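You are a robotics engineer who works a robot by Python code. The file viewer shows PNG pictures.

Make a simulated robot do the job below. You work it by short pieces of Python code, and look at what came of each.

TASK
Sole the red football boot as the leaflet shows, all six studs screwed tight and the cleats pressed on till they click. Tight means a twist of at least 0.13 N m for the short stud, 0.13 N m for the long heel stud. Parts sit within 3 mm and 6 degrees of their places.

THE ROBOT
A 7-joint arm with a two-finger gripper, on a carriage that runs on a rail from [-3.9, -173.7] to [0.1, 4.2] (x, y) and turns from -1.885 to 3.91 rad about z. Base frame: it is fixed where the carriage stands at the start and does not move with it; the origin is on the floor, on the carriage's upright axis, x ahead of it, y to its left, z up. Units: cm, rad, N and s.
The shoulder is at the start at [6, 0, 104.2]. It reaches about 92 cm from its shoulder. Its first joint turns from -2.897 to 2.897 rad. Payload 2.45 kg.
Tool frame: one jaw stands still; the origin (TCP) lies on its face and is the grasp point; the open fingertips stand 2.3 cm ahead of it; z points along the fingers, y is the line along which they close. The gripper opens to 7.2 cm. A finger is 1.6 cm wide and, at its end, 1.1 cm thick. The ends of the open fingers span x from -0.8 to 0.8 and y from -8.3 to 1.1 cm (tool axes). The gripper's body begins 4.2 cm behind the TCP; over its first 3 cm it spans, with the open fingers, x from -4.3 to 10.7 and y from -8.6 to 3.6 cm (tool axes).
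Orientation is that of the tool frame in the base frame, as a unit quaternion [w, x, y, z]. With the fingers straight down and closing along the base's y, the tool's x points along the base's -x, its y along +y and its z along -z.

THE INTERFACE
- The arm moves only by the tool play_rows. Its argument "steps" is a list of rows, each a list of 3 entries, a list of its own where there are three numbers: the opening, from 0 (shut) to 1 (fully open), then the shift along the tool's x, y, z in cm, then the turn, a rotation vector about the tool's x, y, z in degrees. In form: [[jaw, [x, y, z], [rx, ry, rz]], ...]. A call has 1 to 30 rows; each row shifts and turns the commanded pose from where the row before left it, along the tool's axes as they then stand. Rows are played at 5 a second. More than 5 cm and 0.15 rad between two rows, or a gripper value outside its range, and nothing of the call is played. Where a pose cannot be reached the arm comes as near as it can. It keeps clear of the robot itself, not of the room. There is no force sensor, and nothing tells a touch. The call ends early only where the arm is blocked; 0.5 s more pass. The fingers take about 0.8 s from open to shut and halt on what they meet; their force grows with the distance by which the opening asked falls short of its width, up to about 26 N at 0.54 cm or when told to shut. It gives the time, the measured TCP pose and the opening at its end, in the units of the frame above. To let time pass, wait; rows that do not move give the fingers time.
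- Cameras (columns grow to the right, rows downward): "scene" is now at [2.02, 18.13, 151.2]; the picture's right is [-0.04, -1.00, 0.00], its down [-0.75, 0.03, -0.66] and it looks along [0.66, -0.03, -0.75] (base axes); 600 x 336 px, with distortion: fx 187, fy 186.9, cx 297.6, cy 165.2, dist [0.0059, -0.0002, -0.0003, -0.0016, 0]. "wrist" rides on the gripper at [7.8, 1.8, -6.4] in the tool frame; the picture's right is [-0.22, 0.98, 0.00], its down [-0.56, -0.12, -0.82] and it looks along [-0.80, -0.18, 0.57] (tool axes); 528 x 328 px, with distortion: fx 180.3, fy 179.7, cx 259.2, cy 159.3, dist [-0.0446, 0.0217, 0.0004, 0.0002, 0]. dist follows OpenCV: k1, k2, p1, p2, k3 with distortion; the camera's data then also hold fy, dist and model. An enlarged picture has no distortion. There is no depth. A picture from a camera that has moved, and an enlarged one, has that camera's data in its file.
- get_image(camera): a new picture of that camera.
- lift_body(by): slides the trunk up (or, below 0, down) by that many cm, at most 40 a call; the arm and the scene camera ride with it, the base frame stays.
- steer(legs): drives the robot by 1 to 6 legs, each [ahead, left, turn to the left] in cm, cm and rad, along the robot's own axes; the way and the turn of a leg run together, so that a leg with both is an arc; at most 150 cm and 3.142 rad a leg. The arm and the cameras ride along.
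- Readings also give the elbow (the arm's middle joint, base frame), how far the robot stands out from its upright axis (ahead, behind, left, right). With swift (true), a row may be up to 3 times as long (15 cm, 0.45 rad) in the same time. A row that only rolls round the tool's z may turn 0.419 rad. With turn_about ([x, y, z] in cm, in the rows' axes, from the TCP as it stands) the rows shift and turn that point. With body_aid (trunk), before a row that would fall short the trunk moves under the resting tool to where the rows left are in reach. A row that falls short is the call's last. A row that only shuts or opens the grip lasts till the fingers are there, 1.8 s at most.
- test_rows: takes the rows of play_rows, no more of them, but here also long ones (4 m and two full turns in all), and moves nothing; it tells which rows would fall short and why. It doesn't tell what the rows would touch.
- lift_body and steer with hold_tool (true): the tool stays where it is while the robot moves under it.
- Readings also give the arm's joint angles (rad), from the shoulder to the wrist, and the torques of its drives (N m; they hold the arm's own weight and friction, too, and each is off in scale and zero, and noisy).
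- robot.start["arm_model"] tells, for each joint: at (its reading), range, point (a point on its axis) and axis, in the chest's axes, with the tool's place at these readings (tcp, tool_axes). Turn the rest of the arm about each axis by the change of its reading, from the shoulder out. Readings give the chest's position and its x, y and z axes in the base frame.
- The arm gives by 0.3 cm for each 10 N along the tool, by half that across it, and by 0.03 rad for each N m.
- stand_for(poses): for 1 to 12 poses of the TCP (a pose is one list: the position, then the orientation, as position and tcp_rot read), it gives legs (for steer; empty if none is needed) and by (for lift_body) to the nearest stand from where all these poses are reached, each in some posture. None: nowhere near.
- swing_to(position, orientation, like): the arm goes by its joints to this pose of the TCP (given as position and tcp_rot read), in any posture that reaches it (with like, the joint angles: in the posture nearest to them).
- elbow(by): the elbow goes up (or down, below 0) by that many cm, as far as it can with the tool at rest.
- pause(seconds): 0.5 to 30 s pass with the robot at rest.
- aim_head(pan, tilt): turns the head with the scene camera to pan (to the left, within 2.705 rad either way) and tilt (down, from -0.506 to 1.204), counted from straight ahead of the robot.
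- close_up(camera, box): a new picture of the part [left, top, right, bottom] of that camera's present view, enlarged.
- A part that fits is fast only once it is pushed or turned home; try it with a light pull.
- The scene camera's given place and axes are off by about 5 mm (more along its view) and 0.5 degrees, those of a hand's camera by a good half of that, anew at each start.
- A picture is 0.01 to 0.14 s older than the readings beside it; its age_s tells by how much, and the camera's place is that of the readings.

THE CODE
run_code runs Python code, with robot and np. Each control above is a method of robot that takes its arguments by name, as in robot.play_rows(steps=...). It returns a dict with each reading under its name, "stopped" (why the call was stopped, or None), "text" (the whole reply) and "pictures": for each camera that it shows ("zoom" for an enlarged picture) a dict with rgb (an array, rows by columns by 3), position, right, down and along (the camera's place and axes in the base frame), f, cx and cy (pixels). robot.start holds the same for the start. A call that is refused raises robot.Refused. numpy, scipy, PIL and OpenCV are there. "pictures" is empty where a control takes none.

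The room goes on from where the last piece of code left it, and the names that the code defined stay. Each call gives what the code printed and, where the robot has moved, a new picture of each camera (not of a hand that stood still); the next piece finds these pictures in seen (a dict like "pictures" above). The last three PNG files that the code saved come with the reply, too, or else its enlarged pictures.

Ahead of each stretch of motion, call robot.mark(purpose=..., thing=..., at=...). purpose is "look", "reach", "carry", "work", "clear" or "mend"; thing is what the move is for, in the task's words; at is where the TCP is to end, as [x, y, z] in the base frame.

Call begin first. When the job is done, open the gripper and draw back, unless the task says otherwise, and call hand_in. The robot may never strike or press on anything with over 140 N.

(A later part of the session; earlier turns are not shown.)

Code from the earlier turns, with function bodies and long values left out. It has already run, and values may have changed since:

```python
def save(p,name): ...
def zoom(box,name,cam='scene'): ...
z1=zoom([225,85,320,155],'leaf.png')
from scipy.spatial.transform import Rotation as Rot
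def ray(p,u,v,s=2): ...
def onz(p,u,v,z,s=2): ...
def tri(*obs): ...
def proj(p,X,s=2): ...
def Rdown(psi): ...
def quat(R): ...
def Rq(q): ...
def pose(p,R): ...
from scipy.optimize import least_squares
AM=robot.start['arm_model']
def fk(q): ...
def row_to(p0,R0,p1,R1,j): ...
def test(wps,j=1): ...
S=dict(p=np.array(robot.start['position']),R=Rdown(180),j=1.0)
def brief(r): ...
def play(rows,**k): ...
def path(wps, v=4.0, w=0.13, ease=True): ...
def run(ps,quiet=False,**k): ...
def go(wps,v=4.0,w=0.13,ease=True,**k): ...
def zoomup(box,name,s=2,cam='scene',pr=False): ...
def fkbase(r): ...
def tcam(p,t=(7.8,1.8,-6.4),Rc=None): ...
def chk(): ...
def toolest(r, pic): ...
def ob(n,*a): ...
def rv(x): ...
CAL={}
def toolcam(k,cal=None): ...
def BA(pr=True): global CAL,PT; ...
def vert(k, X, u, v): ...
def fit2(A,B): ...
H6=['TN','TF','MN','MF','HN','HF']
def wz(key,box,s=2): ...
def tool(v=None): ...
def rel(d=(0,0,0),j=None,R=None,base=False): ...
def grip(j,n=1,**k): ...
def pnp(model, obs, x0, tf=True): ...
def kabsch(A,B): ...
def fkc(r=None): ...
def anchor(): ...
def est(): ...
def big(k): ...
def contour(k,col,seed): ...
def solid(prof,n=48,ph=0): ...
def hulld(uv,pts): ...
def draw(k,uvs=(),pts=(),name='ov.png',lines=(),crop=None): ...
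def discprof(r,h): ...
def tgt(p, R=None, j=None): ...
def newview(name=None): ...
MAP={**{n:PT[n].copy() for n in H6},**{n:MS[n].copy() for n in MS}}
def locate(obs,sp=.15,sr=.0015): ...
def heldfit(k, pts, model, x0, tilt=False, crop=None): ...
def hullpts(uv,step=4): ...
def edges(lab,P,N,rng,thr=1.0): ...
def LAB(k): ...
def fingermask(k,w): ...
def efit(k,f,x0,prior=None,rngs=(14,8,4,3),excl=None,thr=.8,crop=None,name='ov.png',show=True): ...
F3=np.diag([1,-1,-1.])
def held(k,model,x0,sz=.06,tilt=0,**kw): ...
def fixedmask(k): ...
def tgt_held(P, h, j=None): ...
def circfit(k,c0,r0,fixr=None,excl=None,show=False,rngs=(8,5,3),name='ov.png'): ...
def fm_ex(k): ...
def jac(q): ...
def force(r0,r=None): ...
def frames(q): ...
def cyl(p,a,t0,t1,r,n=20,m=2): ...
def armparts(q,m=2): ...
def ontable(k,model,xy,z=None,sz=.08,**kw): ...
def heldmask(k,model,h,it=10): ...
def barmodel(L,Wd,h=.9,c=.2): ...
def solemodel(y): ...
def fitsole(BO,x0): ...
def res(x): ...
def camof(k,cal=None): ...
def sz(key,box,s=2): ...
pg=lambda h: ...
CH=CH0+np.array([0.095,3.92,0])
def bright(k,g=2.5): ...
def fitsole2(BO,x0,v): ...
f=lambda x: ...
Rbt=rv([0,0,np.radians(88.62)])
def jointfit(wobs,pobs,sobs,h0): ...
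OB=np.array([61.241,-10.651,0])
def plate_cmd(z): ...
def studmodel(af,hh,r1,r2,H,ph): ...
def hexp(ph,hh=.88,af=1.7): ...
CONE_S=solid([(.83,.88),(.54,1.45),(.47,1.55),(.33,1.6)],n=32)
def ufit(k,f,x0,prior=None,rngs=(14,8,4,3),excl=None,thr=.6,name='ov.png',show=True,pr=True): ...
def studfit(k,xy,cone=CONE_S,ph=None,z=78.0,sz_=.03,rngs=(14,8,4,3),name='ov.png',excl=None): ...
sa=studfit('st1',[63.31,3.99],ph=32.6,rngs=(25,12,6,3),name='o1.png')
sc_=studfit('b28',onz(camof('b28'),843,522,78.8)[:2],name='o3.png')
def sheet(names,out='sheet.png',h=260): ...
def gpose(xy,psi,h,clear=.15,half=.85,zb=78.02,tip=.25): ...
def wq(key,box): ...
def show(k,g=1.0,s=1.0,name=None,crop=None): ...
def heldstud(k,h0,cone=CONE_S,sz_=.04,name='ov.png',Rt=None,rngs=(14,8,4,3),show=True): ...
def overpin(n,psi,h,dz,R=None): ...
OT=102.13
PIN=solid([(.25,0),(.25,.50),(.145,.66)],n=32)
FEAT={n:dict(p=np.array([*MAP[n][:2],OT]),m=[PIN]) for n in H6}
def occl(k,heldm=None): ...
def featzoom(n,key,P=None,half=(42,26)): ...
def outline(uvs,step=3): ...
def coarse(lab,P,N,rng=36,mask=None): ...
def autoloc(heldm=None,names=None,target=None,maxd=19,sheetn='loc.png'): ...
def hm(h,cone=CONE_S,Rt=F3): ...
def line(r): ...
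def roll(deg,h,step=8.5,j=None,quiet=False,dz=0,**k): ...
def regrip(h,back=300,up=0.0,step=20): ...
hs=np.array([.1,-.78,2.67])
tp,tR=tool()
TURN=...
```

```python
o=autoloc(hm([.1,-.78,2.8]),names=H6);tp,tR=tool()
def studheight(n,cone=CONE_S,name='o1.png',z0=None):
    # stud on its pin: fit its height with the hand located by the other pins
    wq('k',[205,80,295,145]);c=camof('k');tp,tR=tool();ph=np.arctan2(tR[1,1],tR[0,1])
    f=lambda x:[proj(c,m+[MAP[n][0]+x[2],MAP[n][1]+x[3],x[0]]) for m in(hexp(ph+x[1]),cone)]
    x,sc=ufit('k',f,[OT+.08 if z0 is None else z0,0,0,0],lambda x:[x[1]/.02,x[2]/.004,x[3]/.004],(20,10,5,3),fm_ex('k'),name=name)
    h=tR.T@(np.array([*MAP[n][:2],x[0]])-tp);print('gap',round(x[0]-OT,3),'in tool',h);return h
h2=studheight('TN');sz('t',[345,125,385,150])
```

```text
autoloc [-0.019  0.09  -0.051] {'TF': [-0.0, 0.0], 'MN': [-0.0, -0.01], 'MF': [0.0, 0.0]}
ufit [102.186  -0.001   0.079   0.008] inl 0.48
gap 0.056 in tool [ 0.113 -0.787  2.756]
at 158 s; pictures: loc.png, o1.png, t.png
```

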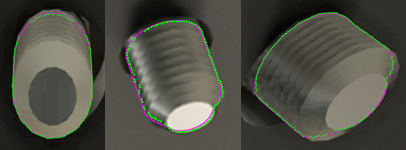

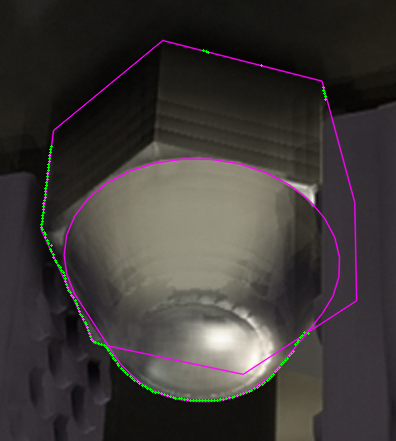

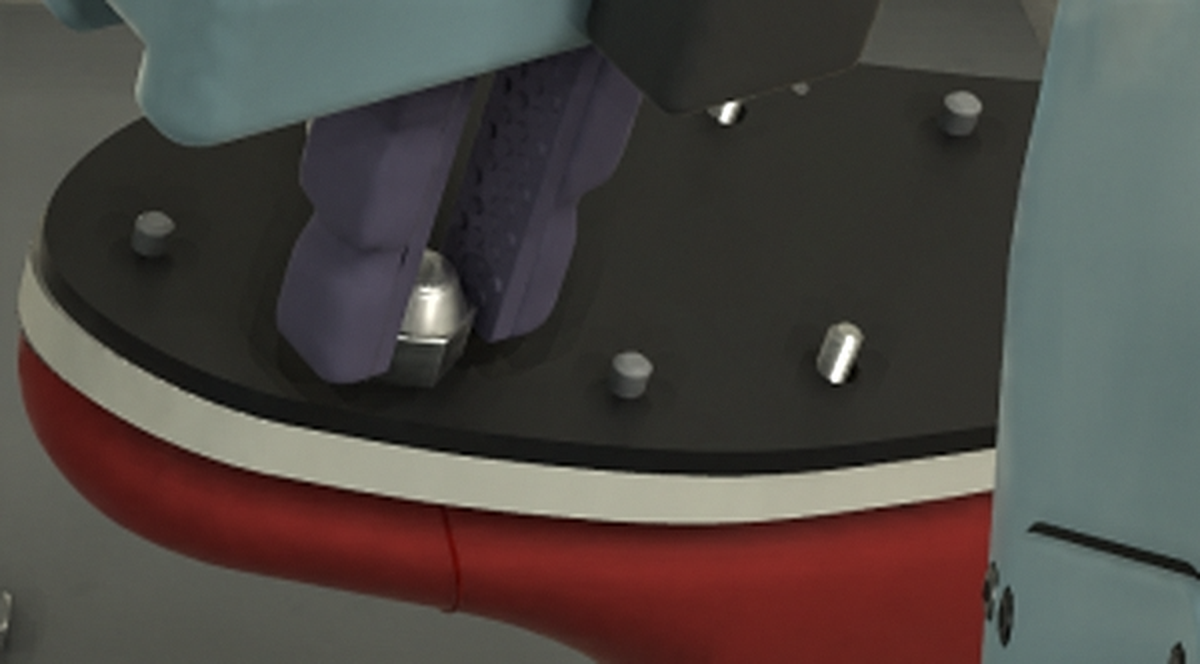

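```python
hs=np.array([.11,-.785,2.7])
regrip(hs,up=-0.08)
for i in range(9):
    r=roll(34,hs,dz=.005);TURN+=34
    if r['joint torques'][6]>.19: break
print(TURN)
newview();wq('k',[200,70,300,150]);show('k',1.5,.6)
```

```text
t 162.5 err [-0.08 -0.27  0.23] z 104.76 lag [ 0.1  0.5 -0.3] w 1.63 q7 -2.457 tq [-0.96, -20.48, 5.47, -5.56, -0.1, 0.17, 0.13]
t 163.7 err [-0.02 -0.33  0.22] z 104.75 lag [0.1 0.2 0.2] w 1.59 q7 -1.899 tq [-2.97, -21.35, 6.79, -6.34, 0.34, -0.46, 0.06]
t 164.8 err [-0.08 -0.34  0.24] z 104.76 lag [-0.1  0.1  0.2] w 1.59 q7 -1.346 tq [-3.04, -21.46, 5.74, -7.33, 0.14, -0.43, 0.07]
t 165.9 err [-0.21 -0.18  0.15] z 104.67 lag [0.  0.  0.1] w 1.59 q7 -0.81 tq [-2.87, -21.86, 4.76, -6.93, 0.1, -0.57, 0.08]
t 167.1 err [-0.17 -0.19  0.17] z 104.68 lag [0.1 0.1 0. ] w 1.66 q7 -0.272 tq [-3.21, -21.81, 4.52, -8.89, 0.02, -0.81, 0.07]
t 168.3 err [-0.22 -0.06  0.19] z 104.7 lag [ 0.2 -0.1  0.1] w 1.66 q7 0.248 tq [-1.67, -22.73, 3.34, -7.5, 0.14, -0.31, 0.14]
t 169.5 err [-0.07 -0.1   0.15] z 104.65 lag [-0.   0.2 -0.5] w 1.66 q7 0.764 tq [-1.49, -24.18, 1.86, -8.63, 0.11, -0.14, 0.4]
1105.0
w52 tool [ 59.557  -3.848 104.711] -cmd [-0.108 -0.112  0.208] rot-cmd [ 0.104 -0.009  0.335]
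at 169 s; pictures: scene, wrist, k.png
```

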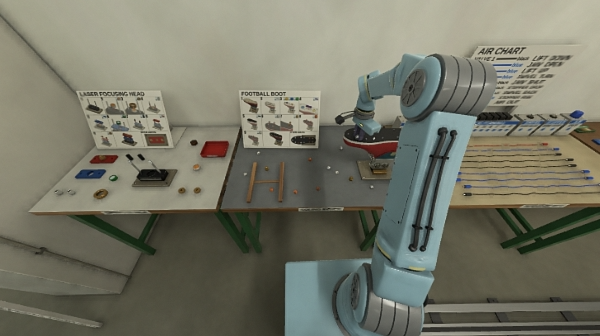

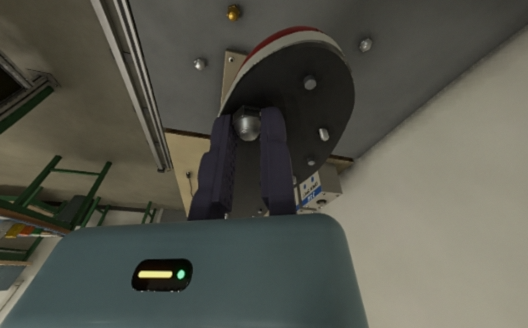

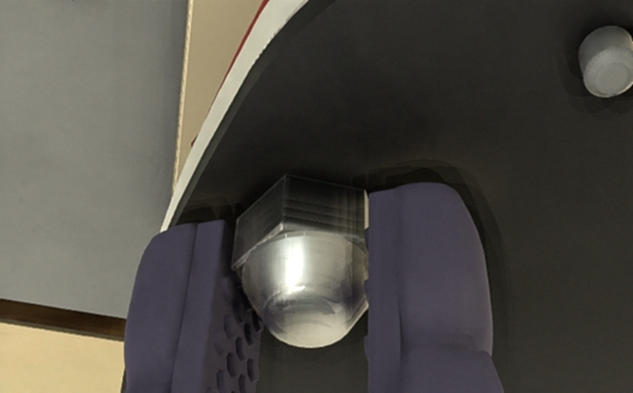

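```python
def letgo(up=3.2,jo=.36):
    run([(S['p'],S['R'],jo)],quiet=True)
    return [rel((0,.35,-.3),j=jo),rel((0,.35,-up),j=.42)]
def psi_now(): return np.degrees(np.arctan2(S['R'][1,0],S['R'][0,0]))%360
robot.mark(purpose='clear',thing='short stud',at=list(S['p']+[0,0,3.2]))
go(letgo(),v=1.6,quiet=True)
FEAT['TN']=dict(p=np.array([*MAP['TN'][:2],OT]),m=[hexp(np.radians(psi_now()-90)),CONE_S]);STUDPH={'TN':psi_now()-90}
newview();PEGD=[]
def pegdata(heldm=None):
    autoloc(heldm,names=[n for n in H6 if FEAT[n]['m'][0] is PIN])
    for n in ['t','fN','fF','wN','wF','hN','hF']:
        k='P%s%s'%(n,S['view'])
        if np.linalg.norm(FEAT[n]['p']-camof(dict(view=S['view'],f=1,cx=0,cy=0))['position'])<17 and featzoom(n,k) is not None: PEGD.append((n,k,occl(k,heldm)))
pegdata();wq('k',[190,40,350,160]);show('k',1.4,.7)
print(psi_now())
psi=215.3;p,R=gpose(sc_,psi,0)
robot.mark(purpose='reach',thing='short stud',at=list(p))
go([([51,-9,108],Rdown(165),0.42),([47.2,-13.5,102],R,0.42),([48,-13.8,87],R,0.42),(p+[0,0,3.6],R,0.42)],w=.145,quiet=True)
go([(p+[0,0,2.2],R,0.42)],v=.7,ease=False)
newview();wq('k',[195,60,315,140]);x=studfit('k',sc_[:2],ph=5.3,z=78.04,sz_=.015,rngs=(30,14,6,3))
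```

```text
w53 tool [ 59.887  -3.72  108.062] -cmd [-0.094 -0.133  0.358] rot-cmd [ 0.086 -0.098  0.047]
autoloc [-0.036  0.065 -0.039] {'TF': [0.0, -0.0], 'MN': [0.0, -0.01]}
114.99999999999997
t 175.9 pos [50.29, -13.9, 83.05] err [ 0.072 -0.113  0.28 ] rerr [0.109 0.035 0.085] w 3.02 stop None
  q [0.63, 0.829, 0.332, 1.95, -0.703, 0.529, -0.634] tq [-1.49, -22.84, 3.01, -3.27, -0.23, -0.18, 0.12] chest [0.06, 4.01, 104.14]
w54 tool [ 50.254 -13.986  83.065] -cmd [ 0.036 -0.199  0.295] rot-cmd [ 0.161 -0.027  0.111]
stud [ 51.002 -14.561  77.886] flats 4.674827426884665 inl 0.72
at 176 s; pictures: scene, wrist, loc.png, k.png, ov.png
```

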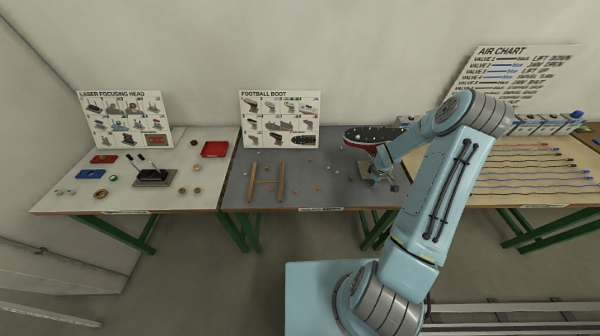

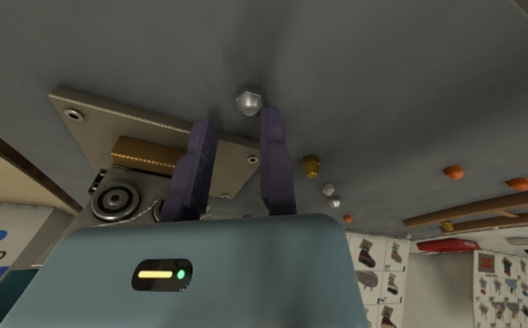

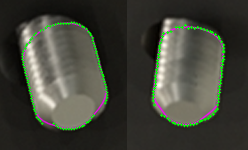

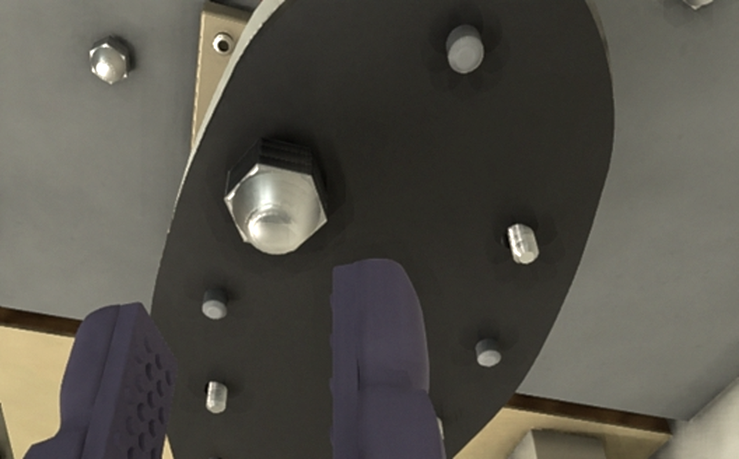

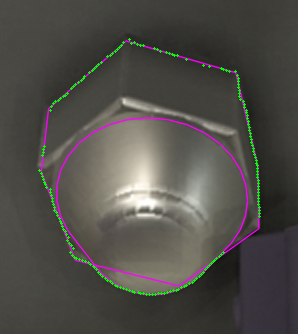

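```python
def ontz(k,x,z=78.02):
    o=camof(k)['position'];d=x[:3]+[0,0,.9]-o;return o+d*(z+.9-o[2])/d[2]-[0,0,.9]
def fixray(h,z):
    o=CAL['tc'];d=np.array(h[:3])-[0,0,.8]-o;return o+d*(z-.8-o[2])/d[2]+[0,0,.8]
x3=ontz('k',x);print(x3)
p,R=gpose(x3,214.9,0,clear=.12,zb=78.02,tip=.28)
go([tgt(p+[0,0,1.2],R=R,j=.36),tgt(p,R=R,j=.33)],v=.6,ease=False,quiet=True);grip(0)
newview();zb=tool()[0][2]-78.02
wq('k',[210,90,290,145]);hs=fixray(heldstud('k',[0,-.8,zb],sz_=.02,name='o1.png',rngs=(24,12,6,3)),zb);print(hs)
robot.mark(purpose='carry',thing='short stud',at=list(overpin('TF',338,hs,0)[0]))
p,R=overpin('TF',338,hs,0.9)
wps=[rel((0,0,-2)),([48,-13.8,87],S['R'],0),([47.2,-13.5,102],S['R'],0),([53,-10,108.5],Rdown(270),0),(p+[0,0,2],R,0)]
test([(a,b) for a,b,c in wps])
go(wps,w=.145,quiet=True)
go([(p,R,0)],v=.6,ease=False);print(S['r']['text'].split('\n')[7])
newview();pegdata(hm(hs));tp,tR=tool();print(tp+tR@hs-MAP['TF'])
```

```text
[ 50.9   -14.594  78.02 ]
t 178.3 pos [50.31, -13.55, 80.7] err [0.001 0.049 0.395] rerr [ 0.075  0.144 -0.096] w 1.67 stop None
  q [0.599, 0.876, 0.295, 1.944, -0.709, 0.473, -0.585] tq [-1.35, -22.71, 3.0, -2.94, -0.14, -0.1, 0.08] chest [0.05, 4.01, 104.14]
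w55 tool [ 50.289 -13.714  80.706] -cmd [-0.021 -0.114  0.402] rot-cmd [ 0.156  0.073 -0.056]
ufit [ 0.092 -0.765  2.569 -0.028] inl 0.62
[-0.02  -0.801  2.686]
every row is in reach
t 184.2 pos [63.59, -5.16, 106.86] err [-0.135 -0.232  0.483] rerr [-0.113  0.022 -0.148] w 1.67 stop None
  q [0.642, 0.791, 0.904, 1.358, -1.072, 1.531, -2.916] tq [-1.16, -23.13, 6.17, -5.63, 0.02, -0.18, 0.1] chest [0.16, 3.99, 104.21]
joints allow a turn about the tool's z of: [6.283, -0.175]
w56 tool [ 63.614  -5.092 106.769] -cmd [-0.111 -0.164  0.392] rot-cmd [-0.117  0.059 -0.149]
autoloc [0.04  0.078 0.04 ] {'TF': [0.0, -0.01], 'MN': [-0.0, -0.01], 'MF': [0.0, 0.0]}
[-0.072 -0.093  1.33 ]
at 184 s; pictures: scene, wrist, o1.png, loc.png
```

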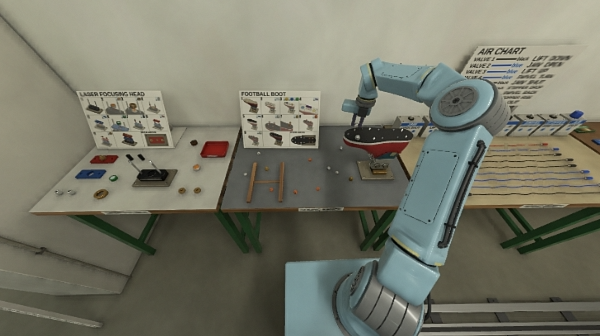

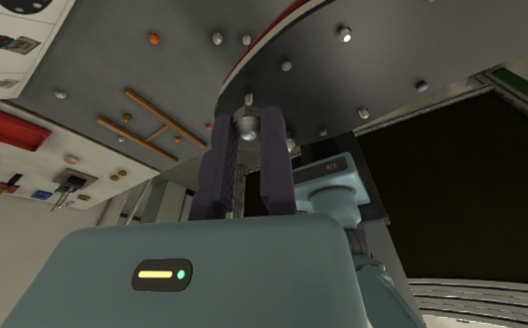

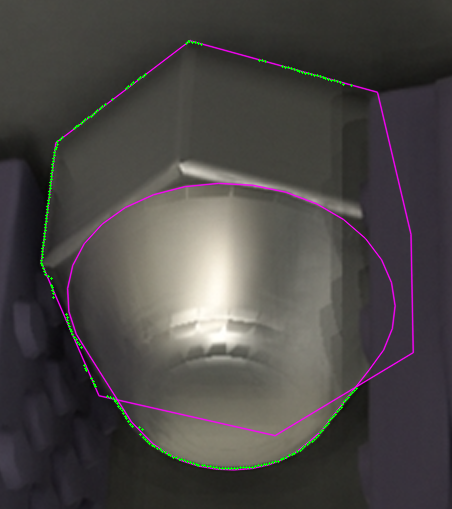

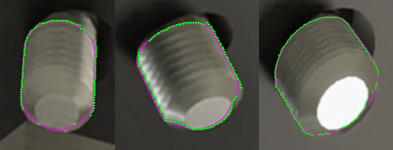

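```python
def pegfit():
    data=[]
    def place(n,x): return np.array([*(rv([0,0,x[2]])@(MAP['o'+n]-OB)+OB)[:2]+x[:2],OT])
    shape=lambda x:solid([(x[3],0),(x[4],x[5]),(x[6],x[7])],n=32)
    x=np.array([0,0,0,.255,.275,.36,.14,.5])
    labs=[LAB(k) for n,k,m in PEGD]
    for rng in(16,8,4):
        Es=[]
        for (n,k,m),lab in zip(PEGD,labs):
            P,N=hullpts(proj(camof(k),shape(x)+place(n,x)),4);H,Wd=m.shape
            ok=(P[:,0]>4)&(P[:,0]<Wd-5)&(P[:,1]>4)&(P[:,1]<H-5);P,N=P[ok],N[ok];ok=~m[P[:,1].astype(int),P[:,0].astype(int)]
            Es.append(edges(lab,P[ok],N[ok],rng,.3) if ok.sum()>10 else np.zeros((0,2)))
        cams=[camof(k) for n,k,m in PEGD]
        f=lambda x:np.concatenate([hulld(proj(c,shape(x)+place(n,x)),E) for (n,k,m),c,E in zip(PEGD,cams,Es) if len(E)])
        x=least_squares(f,x,loss='cauchy',f_scale=2).x
    print(x,np.median(abs(f(x))),[(n,len(E)) for (n,k,m),E in zip(PEGD,Es)]);return x,shape(x),{n:place(n,x) for n in ['t','fN','fF','wN','wF','hN','hF']}
xq,PEG,pp=pegfit()
for n in pp: FEAT[n]=dict(p=pp[n],m=[PEG])
print(pp)
hs=np.array([.03,-.785,2.63])
go([tgt_held(MAP['TF']+[0,0,.6],hs),tgt_held(MAP['TF']+[0,0,.15],hs)],v=.3,ease=False)
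newview();o=autoloc(hm(hs),names=[n for n in FEAT if n not in STUDPH]);tp,tR=tool();print(tp+tR@hs-MAP['TF'])
```

```text
[-0.022  0.022  0.004  0.284  0.277  0.396  0.143  0.448] 0.9053776387778782 [('t', 80), ('fN', 44), ('t', 16), ('fN', 77), ('fF', 113), ('wN', 118)]
{'t': array([ 61.426,  -0.92 , 102.13 ]), 'fN': array([ 57.855,  -7.326, 102.13 ]), 'fF': array([ 64.686,  -7.49 , 102.13 ]), 'wN': array([ 58.41 , -14.141, 102.13 ]), 'wF': array([ 63.805, -14.271, 102.13 ]), 'hN': array([ 58.644, -20.366, 102.13 ]), 'hF': array([ 63.274, -20.477, 102.13 ])}
t 185.5 pos [63.63, -5.01, 105.45] err [-0.127 -0.208  0.309] rerr [-0.113  0.022 -0.148] w 1.67 stop None
  q [0.641, 0.805, 0.899, 1.377, -1.072, 1.499, -2.892] tq [-1.65, -23.13, 6.23, -6.1, -0.05, -0.14, 0.08] chest [0.17, 3.98, 104.21]
w57 tool [ 63.643  -5.014 105.454] -cmd [-0.114 -0.212  0.313] rot-cmd [-0.075  0.133 -0.15 ]
autoloc [0.059 0.071 0.055] {'MN': [-0.01, -0.01], 'MF': [-0.0, 0.0], 'fN': [0.03, 0.0], 'fF': [0.0, -0.0], 'wN': [0.01, -0.0]}
[ 0.012 -0.052  0.086]
at 186 s; pictures: scene, wrist, loc.png
```

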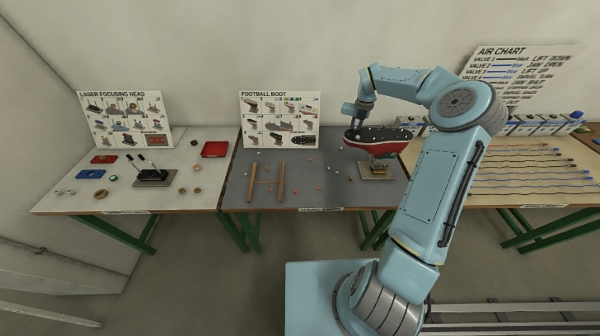

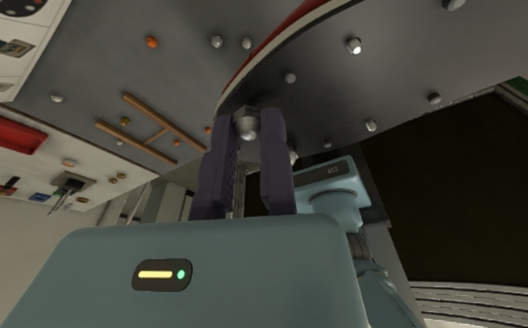

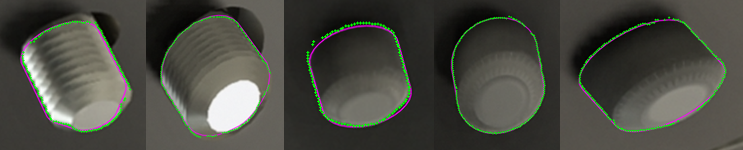

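```python
def bare(): return [n for n in FEAT if FEAT[n]['m'][0] is PIN or FEAT[n]['m'][0] is PEG]
def seton(n,hs,cone=CONE_S,Rt=F3):
    r0=S['r']
    go([tgt_held(MAP[n]+[0,0,-.02],hs),tgt_held(MAP[n]+[0,0,-.58],hs)],v=.17,ease=False,quiet=True);F=force(r0);line(S['r'])
    newview();autoloc(hm(hs,cone,Rt),names=bare());tp,tR=tool();d=tp+tR@hs-MAP[n];print('F',F,'stud-pin',d);return d,F
d,F=seton('TF',hs)
c=[float(hs[0]),float(hs[1]),0]
print(robot.test_rows(steps=[[0,[0,0,0],[0,0,92]]]*4)['text'])
```

```text
t 186.5 err [-0.07 -0.19  0.51] z 104.98 lag [-0.1  0.   0.3] w 1.56 q7 -2.88 tq [-2.77, -19.65, 6.22, -3.71, 0.38, -0.09, 0.08]
w58 tool [ 63.69   -4.983 104.88 ] -cmd [-0.054 -0.233  0.406] rot-cmd [-0.069  0.088 -0.257]
autoloc [0.018 0.073 0.094] {'MN': [-0.01, -0.01], 'MF': [-0.01, 0.0], 'fN': [0.02, 0.0], 'fF': [0.0, -0.0], 'wN': [0.01, 0.0]}
F [ 0.17  -2.699  6.856] stud-pin [ 0.022 -0.019 -0.448]
every row is in reach
at 187 s; pictures: scene, wrist, loc.png
```

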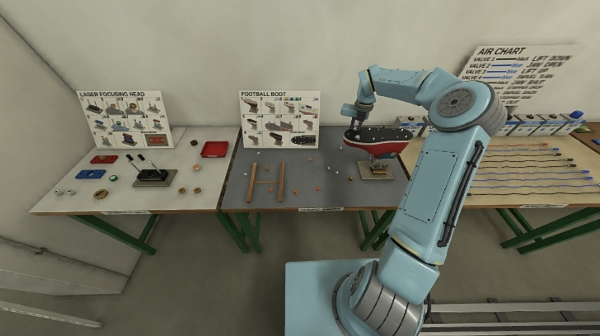

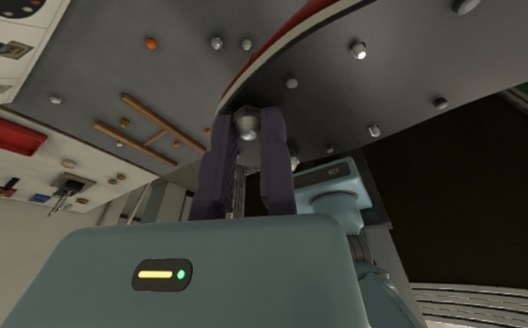

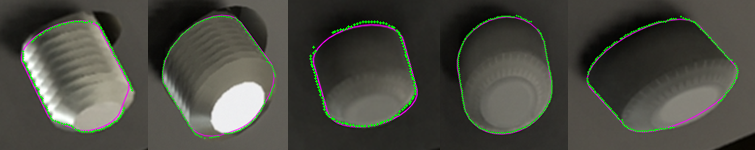

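```python
robot.mark(purpose='work',thing='short stud',at=list(S['p']))
TURN=0
def stroke(parts,h,lim=.22):
    global TURN
    for a in parts:
        r=roll(a,h,dz=a/360*.08);TURN+=a
        if r['stopped'] or r['joint torques'][6]>lim: print('stop at',TURN);return True
    return False
t=stroke([255,119],hs)
if not t:
    newview();autoloc(hm(hs),names=bare());tp,tR=tool();print(tp+tR@hs-MAP['TF'])
    regrip(hs,back=360,up=.17)
    t=stroke([255,105],hs)
newview();autoloc(hm(hs),names=bare());h2=studheight('TF');print(TURN,psi_now())
```

```text
t 192.9 err [-0.01 -0.09  0.52] z 104.94 lag [ 0.2 -0.   0.2] w 1.65 q7 1.211 tq [-1.7, -22.18, 1.76, -7.34, 0.17, -0.4, 0.11]
t 196.0 err [-0.03 -0.22  0.59] z 104.98 lag [0.1 0.1 0.2] w 1.58 q7 2.927 tq [-2.07, -21.05, -1.64, -5.9, 0.36, -0.15, 0.06]
w59 tool [ 63.551  -4.858 104.863] -cmd [-0.029 -0.207  0.471] rot-cmd [ 0.177 -0.139 -0.201]
autoloc [-0.016  0.038  0.02 ] {'MN': [-0.01, -0.01], 'MF': [-0.0, 0.01], 't': [0.02, 0.0], 'fN': [0.02, -0.01], 'fF': [-0.01, -0.01], 'wN': [0.0, -0.0]}
[ 0.023 -0.018 -0.535]
t 201.1 err [ 0.04 -0.21  0.52] z 105.08 lag [ 0.3  0.  -0.3] w 1.63 q7 -2.674 tq [-1.29, -23.55, 5.25, -6.1, -0.14, -0.17, 0.15]
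t 207.5 err [ 0.   -0.25  0.5 ] z 105.0 lag [-0.2 -0.1  0.1] w 1.56 q7 1.344 tq [-1.61, -25.22, 0.22, -7.81, 0.09, -0.19, 0.13]
t 210.4 err [-0.09 -0.26  0.44] z 104.92 lag [-0.2  0.1  0.1] w 1.56 q7 2.869 tq [-2.62, -24.87, -2.91, -6.16, 0.17, 0.49, 0.07]
w60 tool [ 63.521  -4.874 104.916] -cmd [-0.059 -0.222  0.434] rot-cmd [-0.08   0.1   -0.199]
autoloc [ 0.033  0.052 -0.011] {'MN': [-0.01, -0.01], 'MF': [-0.0, 0.01], 't': [0.02, 0.0], 'fN': [0.02, -0.01], 'fF': [-0.01, -0.0], 'wN': [0.01, -0.0]}
ufit [102.232  -0.004   0.046  -0.066] inl 0.76
gap 0.102 in tool [-0.013 -0.792  2.672]
734 324.0
at 210 s; pictures: scene, wrist, loc.png, o1.png
```

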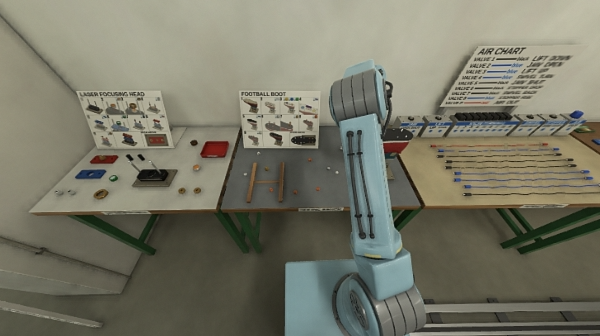

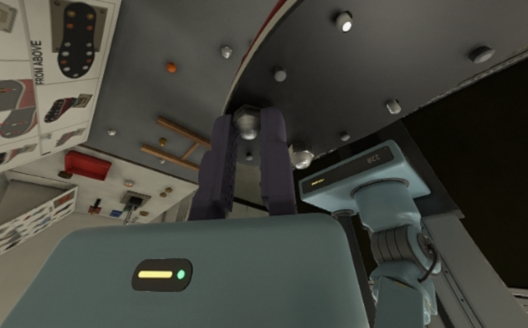

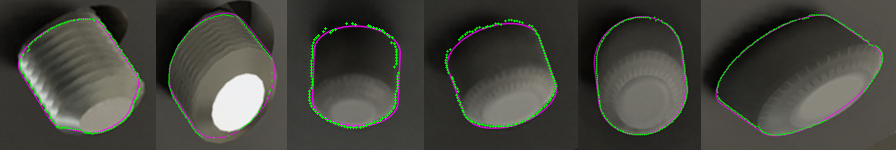

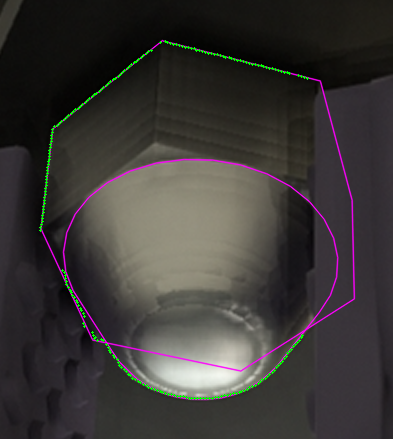

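```python
hs=np.array([.02,-.785,2.72])
regrip(hs,back=360,up=-.05)
t=stroke([238,59.5,34,17,17,8.5,8.5],hs);print(TURN,t,psi_now(),S['r']['text'].split('\n')[7])
newview();wq('k',[200,70,300,150]);show('k',1.5,.5)
```

```text
t 215.8 err [ 0.04 -0.2   0.59] z 105.02 lag [-0.   0.3 -0.1] w 1.56 q7 -2.7 tq [-2.28, -22.81, 5.94, -6.56, 0.19, -0.39, 0.06]
t 221.8 err [-0.01 -0.09  0.48] z 104.86 lag [0.  0.  0.1] w 1.56 q7 1.051 tq [-0.7, -23.84, -0.73, -6.98, -0.41, -0.21, 0.09]
t 223.6 err [-0.   -0.17  0.6 ] z 104.97 lag [-0.1  0.2  0.3] w 1.56 q7 1.939 tq [-0.2, -24.29, -2.35, -6.28, -0.29, -0.19, 0.06]
t 224.7 err [-0.04 -0.23  0.58] z 104.94 lag [0.1 0.2 0.1] w 1.56 q7 2.429 tq [-0.89, -22.9, -2.81, -6.25, -0.24, 0.11, 0.15]
t 225.4 err [ 0.2  -0.24  0.56] z 104.91 lag [ 0.   0.2 -0. ] w 1.56 q7 2.676 tq [-2.87, -23.29, -2.15, -7.07, 0.59, 0.2, 0.2]
t 226.2 err [-0.02 -0.35  0.65] z 105.0 lag [-0.2  0.3 -0. ] w 1.64 q7 2.876 tq [-2.51, -23.25, -3.4, -5.58, 0.49, 0.05, 0.3]
stop at 1099.5
1099.5 True 318.49999999999994 joints allow a turn about the tool's z of: [1.396, -6.283]
w61 tool [ 63.559  -4.897 104.898] -cmd [ 0.037 -0.295  0.548] rot-cmd [-0.233 -0.14   0.046]
at 226 s; pictures: scene, wrist, k.png
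```

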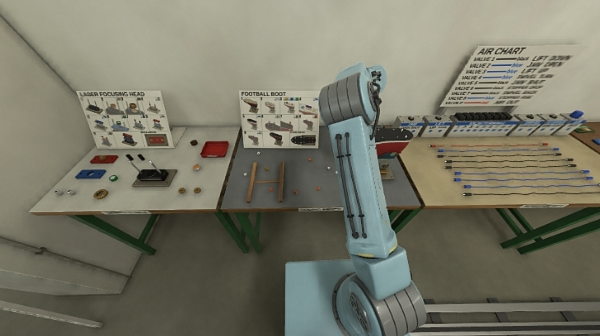

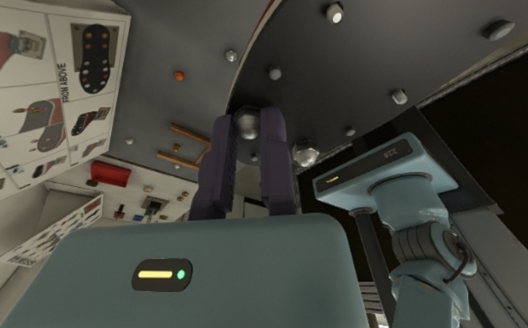

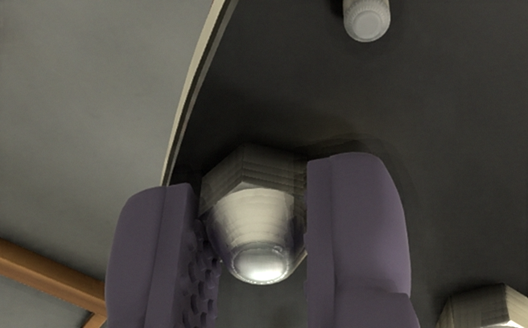

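```python
r=roll(8.5,hs);TURN+=8.5
rr=robot.close_up(camera='wrist',box=[200,70,300,150]);print([k for k in rr if k!='pictures'])
show('k',1.5,.3)
```

```text
t 226.8 err [ 0.02 -0.2   0.63] z 104.98 lag [-0.1  0.4 -0.5] w 1.64 q7 2.927 tq [-2.91, -23.0, -4.03, -5.04, 0.51, 0.54, 0.37]
['stopped', 'text', '4.03 times; it has an f, cx and cy of its own']
at 227 s; pictures: scene, wrist, k.png
```

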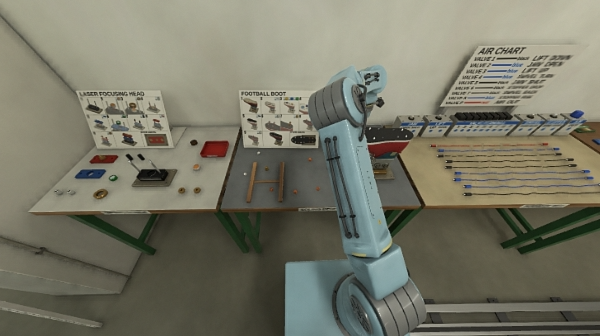

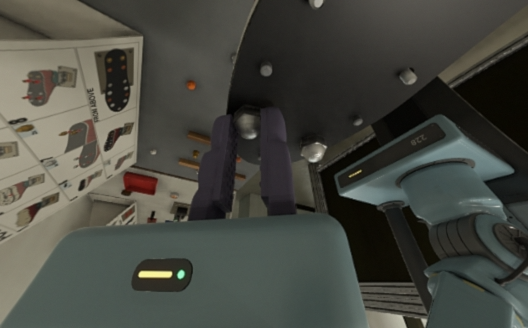

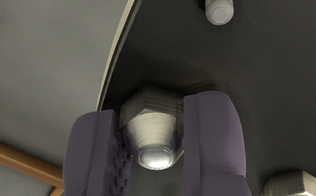

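```python
STUDPH['TF']=psi_now()-90;FEAT['TF']=dict(p=np.array([*MAP['TF'][:2],OT]),m=[hexp(np.radians(STUDPH['TF'])),CONE_S])
z1['view']='s';c=camof(z1)
BL,BR=onz(c,131,298,78.1,1),onz(c,484,300,78.1,1);wd=np.linalg.norm(BL-BR)
zt=least_squares(lambda z:np.linalg.norm(onz(c,105,26,z[0],1)-onz(c,490,28,z[0],1))-wd,[100]).x[0];TL,TR=onz(c,105,26,zt,1),onz(c,490,28,zt,1);print(BL,BR,TL,TR)
sd2=studfit('f_sd',[77.2,-5.2],ph=15,rngs=(30,14,6,3),name='o1.png')
c=camof('d');print('scene',onz(c,105,428,78.8))
AW=np.array([(11.5,0),(11.1,1.2),(10,2.4),(8,3.5),(6.5,4.05),(4,4.8),(2,4.95),(0,4.75),(-2,4.4),(-4,4),(-6,3.8),(-10,3.75),(-14,3.6),(-15.5,2.8),(-16.6,1.4),(-17,0)])
pts=[]
for a in np.arange(-17,11.51,.5):
    w=np.interp(a,AW[::-1,0],AW[::-1,1]);zl=np.interp(a,[-17,-15,-2,-1,1,4,9,11.5],[92,78,78,87,91,94.5,96,98.5])
    for b in np.linspace(-w,w,7):
        for z in list(np.arange(zl,102.2,1))+[102.2]:
            if abs(b)<w-1e-6 and zl<z<102: continue
            k=1 if z>92 else .8
            pts.append(OB+Rbt@[a,b*k,0]+[0,0,z])
pts+=[FEAT[n]['p']+[0,0,z] for n in FEAT for z in(1,2.1)]
pts+=[[x,y,79.4] for x in np.arange(55,67.5,1) for y in np.arange(-27.2,-10.8,1)]
BOOT=np.array(pts);LEAF=np.array([BR+(BL-BR)*u+(TR-BR)*v for u in np.linspace(0,1,42) for v in np.linspace(0,1,30)]+[BR+[x,y,z] for x in np.arange(1,14,1.5) for y in(0,3) for z in(0,4,8) if x>z*.35])
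RACK=np.array([[x,y+(x-55)*.02,79.75] for x in np.arange(44,67.5,.7) for y in(26.6,28.2,40.8,42.4)])
OBST=dict(boot=BOOT,leaf=LEAF,rack=RACK)
def boxd(Pt,lo,hi): return np.linalg.norm(np.maximum(np.maximum(np.array(lo)-Pt,Pt-np.array(hi)),0),axis=1)
def cyld(P,p,a,t0,t1,r):
    t=(P-p)@a;rad=np.linalg.norm(P-p-np.outer(t,a),axis=1);return np.hypot(np.maximum(np.maximum(t0-t,t-t1),0),np.maximum(rad-r,0))
GB=dict(fing=([-.85,-4.4,-4.2],[.85,1.4,2.3]),hous=([-2.1,-8.6,-8],[2.1,3.6,-4.2]),motor=([-4.3,-3,-10],[-2,3.6,-4.2]),cam=([0,-.2,-9.5],[10.7,3.6,-5.5]))
def clear(q,skipf=False):
    p,R,_=fk(q);p=p+CH;F=frames(q);W_,a6=F[5];a7=F[6][1];a5=F[4][1];E,a4=F[3];out={}
    for on,P in OBST.items():
        Pt=(P-p)@R;d={k:boxd(Pt,*b).min() for k,b in GB.items() if not(skipf and k=='fing')}
        d.update(j6=cyld(P,W_,a6,-3.6,3.6,4).min(),fl=cyld(P,W_,a7,3,11,3.5).min(),fa=cyld(P,W_,a5,-14,-2,3.6).min(),fb=cyld(P,W_,a5,-30,-14,4.6).min())
        k=min(d,key=d.get);out[on]=(k,round(float(d[k]),1))
    zs={k:min((p+R@[x,y,z])[2] for x in(b[0][0],b[1][0]) for y in(b[0][1],b[1][1]) for z in(b[0][2],b[1][2]))-78 for k,b in GB.items() if k!='fing'};k=min(zs,key=zs.get);out['table']=(k,round(float(zs[k]),1))
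    return out
LIM=np.array(AM['range'])
def ik(p,R,q0,it=60):
    q=np.array(q0,float)
    for i in range(it):
        pf,Rf,_=fk(q);e=np.concatenate([(p-CH-pf)/100,Rot.from_matrix(R@Rf.T).as_rotvec()*.3]);
        if np.linalg.norm(e)<1e-5: break
        J=jac(q);J[3:]*=.3;dq=J.T@np.linalg.solve(J@J.T+1e-5*np.eye(6),e);q=np.clip(q+dq*min(1,.15/abs(dq).max()),LIM[:,0],LIM[:,1])
    return q,np.linalg.norm(e)*100
def Rlean(psi,al): return Rdown(psi)@rv([0,np.radians(al),0])   # al>0: wrist leans away from the camera's side (camera up)
print(Rlean(0,30)[:,2])
```

```text
[80.735 49.684 78.1  ] [78.634  7.442 78.1  ] [ 96.817  48.999 103.884] [ 94.541   6.766 103.884]
stud [77.297 -5.161 78.125] flats 13.875783929548646 inl 0.67
scene [77.3   -5.231 78.8  ]
[ 0.5    0.    -0.866]
at 227 s; pictures: o1.png
```

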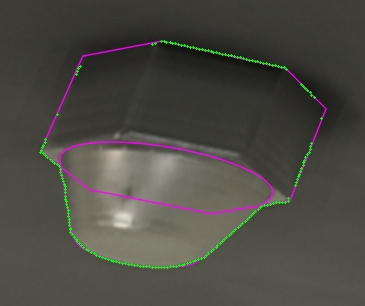

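```python
sd=np.array([77.35,-5.22,78.02,np.radians(14.3)])
def lpose(xy,psi,al,h=0,clear=.15,half=.85,zb=78.02,tip=.14,off=0.0):
    # pad's low corner 'tip' above the bench; pad's end centred 'off' from the part's axis
    R=Rlean(psi,al);R0=Rdown(psi);a=np.radians(al)
    endc=np.array([xy[0],xy[1],zb+tip+.8*abs(np.sin(a))])+off*R0[:,0]+(half+clear)*R0[:,1]
    return endc-2.3*R[:,2]+[0,0,h],R
def swivel_scan(p,R,q0):
    q,e=ik(p,R,q0);res={}
    for sgn in(1,-1):
        qq=q.copy()
        for i in range(14):
            el=frames(qq)[3][0];res[round(el[1],0)]=(qq.copy(),el)
            n=np.linalg.svd(jac(qq))[2][-1];n=n*np.sign(n[2])*sgn;qq,e=ik(p,R,qq+.22*n)
            if e>.05 or (abs(qq-LIM[:,0])<.02).any() or (abs(qq-LIM[:,1])<.02).any(): break
    for k in sorted(res)[::2]: qq,el=res[k];print(el.round(0),qq.round(2),clear(qq,True))
print('sa');swivel_scan(*lpose(sa,122.4,-15),[-.1,.9,.09,1.67,-.3,.66,1.1])
print('sd');swivel_scan(*lpose(sd,284.3,32),[0,1.2,.09,1.0,-.3,1.0,-1.8])
```

```text
sa
[ 42. -15. 109.] [ 0.57  1.43  1.23  1.63 -2.16  1.61  1.61] {'boot': ('fa', 0.0), 'leaf': ('motor', 13.0), 'rack': ('cam', 10.3), 'table': ('cam', 5.1)}
[ 42. -12. 114.] [ 0.5   1.29  1.03  1.63 -1.93  1.36  1.71] {'boot': ('fa', 0.2), 'leaf': ('motor', 13.0), 'rack': ('cam', 10.3), 'table': ('cam', 5.1)}
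[ 42.  -9. 118.] [ 0.4   1.16  0.81  1.63 -1.69  1.13  1.77] {'boot': ('fa', 1.4), 'leaf': ('motor', 13.0), 'rack': ('cam', 10.3), 'table': ('cam', 5.1)}
[ 42.  -4. 121.] [ 0.27  1.06  0.58  1.63 -1.44  0.91  1.76] {'boot': ('fa', 2.7), 'leaf': ('motor', 13.0), 'rack': ('cam', 10.3), 'table': ('cam', 5.1)}
[ 42.   1. 123.] [ 0.13  1.    0.34  1.63 -1.16  0.73  1.69] {'boot': ('j6', 3.0), 'leaf': ('motor', 13.0), 'rack': ('cam', 10.3), 'table': ('cam', 5.1)}
[ 42.   5. 124.] [-0.01  0.97  0.12  1.63 -0.87  0.6   1.55] {'boot': ('j6', 2.9), 'leaf': ('motor', 13.0), 'rack': ('cam', 10.3), 'table': ('cam', 5.1)}
[ 41.   8. 124.] [-0.13  0.97 -0.06  1.63 -0.56  0.53  1.35] {'boot': ('j6', 2.9), 'leaf': ('motor', 13.0), 'rack': ('cam', 10.3), 'table': ('cam', 5.1)}
[ 41.  12. 124.] [-0.24  0.98 -0.23  1.63 -0.24  0.49  1.11] {'boot': ('j6', 3.0), 'leaf': ('motor', 13.0), 'rack': ('cam', 10.3), 'table': ('cam', 5.1)}
[ 41.  15. 123.] [-0.34  1.01 -0.38  1.63  0.06  0.5   0.86] {'boot': ('j6', 3.0), 'leaf': ('motor', 13.0), 'rack': ('cam', 10.3), 'table': ('cam', 5.1)}
[ 40.  18. 122.] [-0.43  1.05 -0.54  1.63  0.36  0.54  0.6 ] {'boot': ('j6', 2.9), 'leaf': ('motor', 13.0), 'rack': ('cam', 10.3), 'table': ('cam', 5.1)}
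[ 40.  21. 119.] [-0.54  1.11 -0.71  1.63  0.63  0.64  0.35] {'boot': ('j6', 3.0), 'leaf': ('motor', 13.0), 'rack': ('cam', 10.3), 'table': ('cam', 5.1)}
[ 39.  25. 116.] [-0.64  1.22 -0.92  1.63  0.86  0.8   0.13] {'boot': ('j6', 3.3), 'leaf': ('motor', 13.0), 'rack': ('cam', 10.3), 'table': ('cam', 5.1)}
[ 38.  28. 111.] [-0.73  1.36 -1.14  1.63  1.03  1.03 -0.05] {'boot': ('j6', 3.7), 'leaf': ('motor', 13.0), 'rack': ('cam', 10.3), 'table': ('cam', 5.1)}
[ 37.  30. 105.] [-0.79  1.54 -1.37  1.63  1.14  1.31 -0.18] {'boot': ('j6', 4.0), 'leaf': ('motor', 13.0), 'rack': ('cam', 10.3), 'table': ('cam', 5.1)}
sd
[ 45.  -9. 102.] [ 0.41  1.6   1.34  0.97 -2.6   1.89 -1.81] {'boot': ('fa', 0.0), 'leaf': ('hous', 3.6), 'rack': ('j6', 22.9), 'table': ('motor', 3.8)}
[ 45.  -7. 107.] [ 0.34  1.45  0.99  0.97 -2.16  1.63 -1.64] {'boot': ('fa', 0.0), 'leaf': ('hous', 3.6), 'rack': ('j6', 23.0), 'table': ('motor', 3.8)}
[ 46.  -4. 109.] [ 0.27  1.37  0.74  0.97 -1.87  1.46 -1.57] {'boot': ('fa', 0.0), 'leaf': ('hous', 3.6), 'rack': ('j6', 23.0), 'table': ('motor', 3.8)}
[ 46.  -2. 111.] [ 0.18  1.31  0.49  0.97 -1.57  1.3  -1.55] {'boot': ('fa', 0.0), 'leaf': ('hous', 3.6), 'rack': ('j6', 23.0), 'table': ('motor', 3.8)}
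[ 46.   2. 113.] [ 0.08  1.27  0.22  0.97 -1.27  1.16 -1.57] {'boot': ('fa', 0.0), 'leaf': ('hous', 3.6), 'rack': ('j6', 23.0), 'table': ('motor', 3.8)}
[ 46.   5. 113.] [-0.03  1.26 -0.03  0.97 -0.96  1.04 -1.65] {'boot': ('fb', 0.7), 'leaf': ('hous', 3.6), 'rack': ('j6', 23.0), 'table': ('motor', 3.8)}
[ 46.   8. 112.] [-0.13  1.28 -0.28  0.97 -0.64  0.97 -1.76] {'boot': ('fb', 2.0), 'leaf': ('hous', 3.6), 'rack': ('j6', 22.9), 'table': ('motor', 3.8)}
[ 46.  11. 111.] [-0.23  1.31 -0.52  0.97 -0.32  0.94 -1.91] {'boot': ('fb', 3.4), 'leaf': ('hous', 3.6), 'rack': ('j6', 22.8), 'table': ('motor', 3.8)}
[ 45.  14. 109.] [-0.31  1.37 -0.75  0.97 -0.01  0.95 -2.09] {'boot': ('fb', 4.7), 'leaf': ('hous', 3.6), 'rack': ('j6', 22.6), 'table': ('motor', 3.8)}
[ 45.  16. 107.] [-0.38  1.45 -0.99  0.97  0.29  1.01 -2.26] {'boot': ('fa', 5.5), 'leaf': ('hous', 3.6), 'rack': ('fb', 22.2), 'table': ('motor', 3.8)}
[44. 18. 98.] [-0.45  1.74 -1.64  0.97  0.93  1.37 -2.63] {'boot': ('fa', 6.1), 'leaf': ('hous', 3.6), 'rack': ('fb', 13.9), 'table': ('motor', 3.8)}
at 227 s; pictures: none, as the robot has not moved
```

```python
def sim(wps,q0=None,skipf=False,every=2,**k):
    q=np.array(S['r']['joint angles'] if q0 is None else q0);worst={}
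    ps=path(wps,**k)
    for i,(p,R,j) in enumerate(ps):
        q,e=ik(p,R,q)
        if e>.1: print('ik short',i,p,round(e,2))
        if i%every==0 or i==len(ps)-1:
            for on,(part,d) in clear(q,skipf).items():
                if on not in worst or d<worst[on][1]: worst[on]=(part,d,p.round(0).tolist())
    print('worst',worst,'q',q.round(2),'elbow',frames(q)[3][0].round(0));return q
robot.mark(purpose='clear',thing='short stud',at=list(S['p']+[0,0,3.6]))
go(letgo(3.6),v=1.6,quiet=True)
p,R=lpose(sa,122.4,-15)
wps=[([62.5,6,109],Rdown(30),.42),([61.5,11.5,102],Rlean(105,-10),.42),(p+[-1.5,3.5,9],R,.42),(p+[0,0,3.8],R,.42)]
q=sim(wps+[(p,R,.42)],w=.145)
```

```text
worst {'boot': ('fing', 1.5, [63.0, -4.0, 108.0]), 'leaf': ('motor', 13.0, [64.0, 5.0, 81.0]), 'rack': ('cam', 10.3, [64.0, 5.0, 81.0]), 'table': ('cam', 5.1, [64.0, 5.0, 81.0])} q [-0.31  1.   -0.33  1.63 -0.03  0.49  0.93] elbow [ 41.  14. 123.]
at 229 s; pictures: scene, wrist
```

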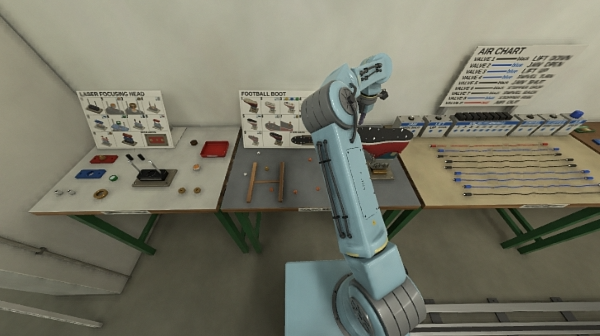

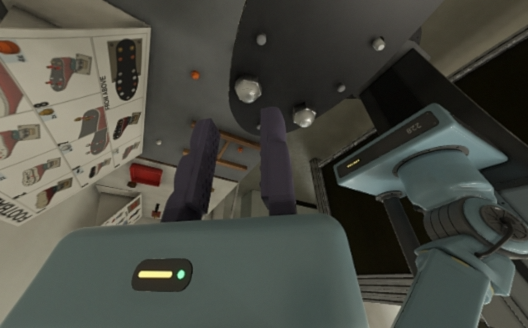

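```python
robot.mark(purpose='reach',thing='short stud',at=list(p))
go(wps[:2],w=.145);print(clear(S['r']['joint angles']));q=sim(wps[2:]+[(p,R,.42)])
go(wps[2:],quiet=True)
go([(p+[0,0,2.2],R,0.42)],v=.7,ease=False);print(clear(S['r']['joint angles']))
newview();x=None;featzoom(None,'k',P=sa[:3]+[0,0,.8],half=(60,40));x=studfit('k',sa[:2],ph=32.4,z=78.02,sz_=.015,rngs=(36,16,6,3));print(ontz('k',x))
```

```text
t 233.1 pos [61.58, 11.41, 102.54] err [ 0.08 -0.09  0.54] rerr [-0.22  -0.102  0.021] w 2.92 stop None
  q [-0.496, 0.656, -0.476, 1.546, -0.18, 1.136, 1.04] tq [-1.09, -22.44, -2.32, -6.42, -0.36, 0.0, 0.07] chest [0.1, 3.9, 104.25]
{'boot': ('motor', 8.6), 'leaf': ('fing', 24.2), 'rack': ('fing', 25.0), 'table': ('cam', 28.1)}
worst {'boot': ('motor', 3.0, [63.0, 6.0, 86.0]), 'leaf': ('motor', 13.0, [64.0, 5.0, 81.0]), 'rack': ('cam', 10.3, [64.0, 5.0, 81.0]), 'table': ('cam', 5.1, [64.0, 5.0, 81.0])} q [-0.31  1.   -0.33  1.63 -0.03  0.49  0.94] elbow [ 41.  14. 123.]
t 235.6 pos [63.72, 5.03, 83.29] err [-0.103 -0.069  0.501] rerr [ 0.066 -0.13  -0.164] w 2.92 stop None
  q [-0.311, 0.942, -0.34, 1.653, -0.045, 0.529, 0.918] tq [-1.44, -25.63, -1.96, -4.25, -0.24, -0.2, 0.05] chest [0.1, 3.89, 104.25]
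{'boot': ('j6', 2.7), 'leaf': ('fing', 13.7), 'rack': ('cam', 11.7), 'table': ('cam', 8.0)}
w62 tool [63.718  4.944 83.366] -cmd [-0.105 -0.155  0.578] rot-cmd [ 0.102 -0.229 -0.172]
stud [63.344  4.011 78.047] flats 32.28510159125884 inl 0.71
[63.354  3.981 78.02 ]
at 236 s; pictures: scene, wrist, ov.png
```

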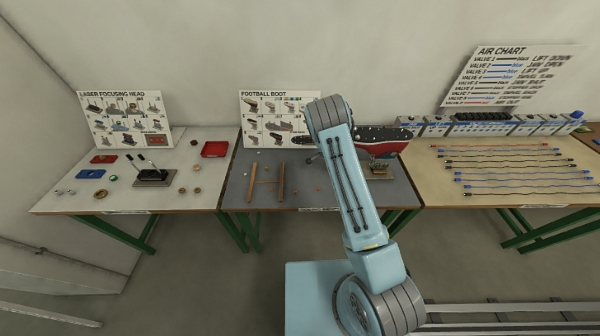

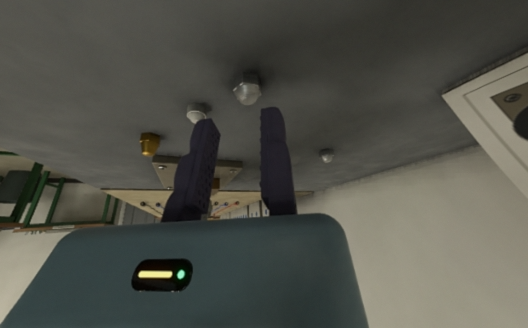

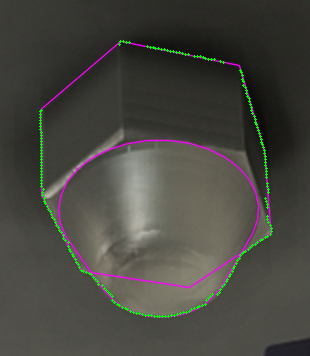

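```python
def sync():
    S['p']=tool()[0].copy();S['vcmd']=S['p'].copy()
sync();x3=ontz('k',x);al=-15;Rt=Rlean(0,al).T
p,R=lpose(x3,122.4,al,clear=.12,tip=.16)
go([tgt(p+[0,0,1.2],j=.36),tgt(p,j=.33)],v=.6,ease=False,quiet=True);grip(0)
newview();sync();tp,tR=tool();h0=tR.T@(x3-tp);print(h0)
def heldfix(k,h0,Rt=F3,cone=CONE_S,name='o1.png',yy=-.785):
    # depth along the line of sight from three cues: outline, grasp height, flat on the still pad
    h=heldstud(k,[h0[0],yy,h0[2]],cone=cone,sz_=.03,name=name,Rt=Rt,rngs=(24,12,6,3));up=Rt[:,2]
    d=h+.8*up-CAL['tc'];d/=np.linalg.norm(d)
    t=np.average([0,((h0-h)@up)/(d@up),(yy-h[1])/d[1]],weights=[1/.09**2,1/.08**2,1/.07**2]);h=h+t*d;h[1]=(h[1]+yy)/2;print('held',h,round(t,2));return h
wq('k',[205,80,295,145]);hs=heldfix('k',h0,Rt)
R1=Rlean(336,al);p1,_=overpin('MN',0,hs,1.0,R=R1)
robot.mark(purpose='carry',thing='short stud',at=list(p1-[0,0,1.4]))
wps=[rel((0,0,2),base=True),(p+[-1.5,3.5,9],R,0),([61,12,102],Rlean(150,al),0),([58,5,110],Rlean(240,al),0),(p1+[0,0,2.5],R1,0)]
q=sim(wps+[(p1,R1,0)],w=.145,skipf=True)
```

```text
t 237.9 pos [64.03, 4.96, 80.78] err [ 0.176 -0.043  0.171] rerr [ 0.06 -0.11 -0.01] w 1.62 stop None
  q [-0.304, 0.997, -0.33, 1.637, -0.026, 0.487, 0.932] tq [-1.25, -25.29, -1.84, -4.11, -0.26, -0.15, 0.04] chest [0.09, 3.89, 104.25]
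w63 tool [63.91   4.938 80.663] -cmd [ 0.056 -0.065  0.054] rot-cmd [ 0.071 -0.135 -0.071]
[ 0.19  -0.989  2.683]
ufit [ 0.181 -0.785  2.673 -0.031] inl 0.84
held [ 0.176 -0.786  2.679] 0.01
ik short 27 [ 58.262 -10.26  109.001] 0.36
ik short 28 [ 58.283 -11.496 108.408] 3.7
ik short 29 [ 58.283 -11.496 106.42 ] 2.33
worst {'boot': ('j6', 2.7, [64.0, 5.0, 83.0]), 'leaf': ('motor', 14.0, [64.0, 5.0, 83.0]), 'rack': ('cam', 11.3, [64.0, 5.0, 83.0]), 'table': ('cam', 7.2, [64.0, 5.0, 83.0])} q [ 0.9   1.06  1.38  1.33 -1.57  2.12 -3.  ] elbow [ 31. -22. 123.]
at 238 s; pictures: scene, wrist, o1.png
```

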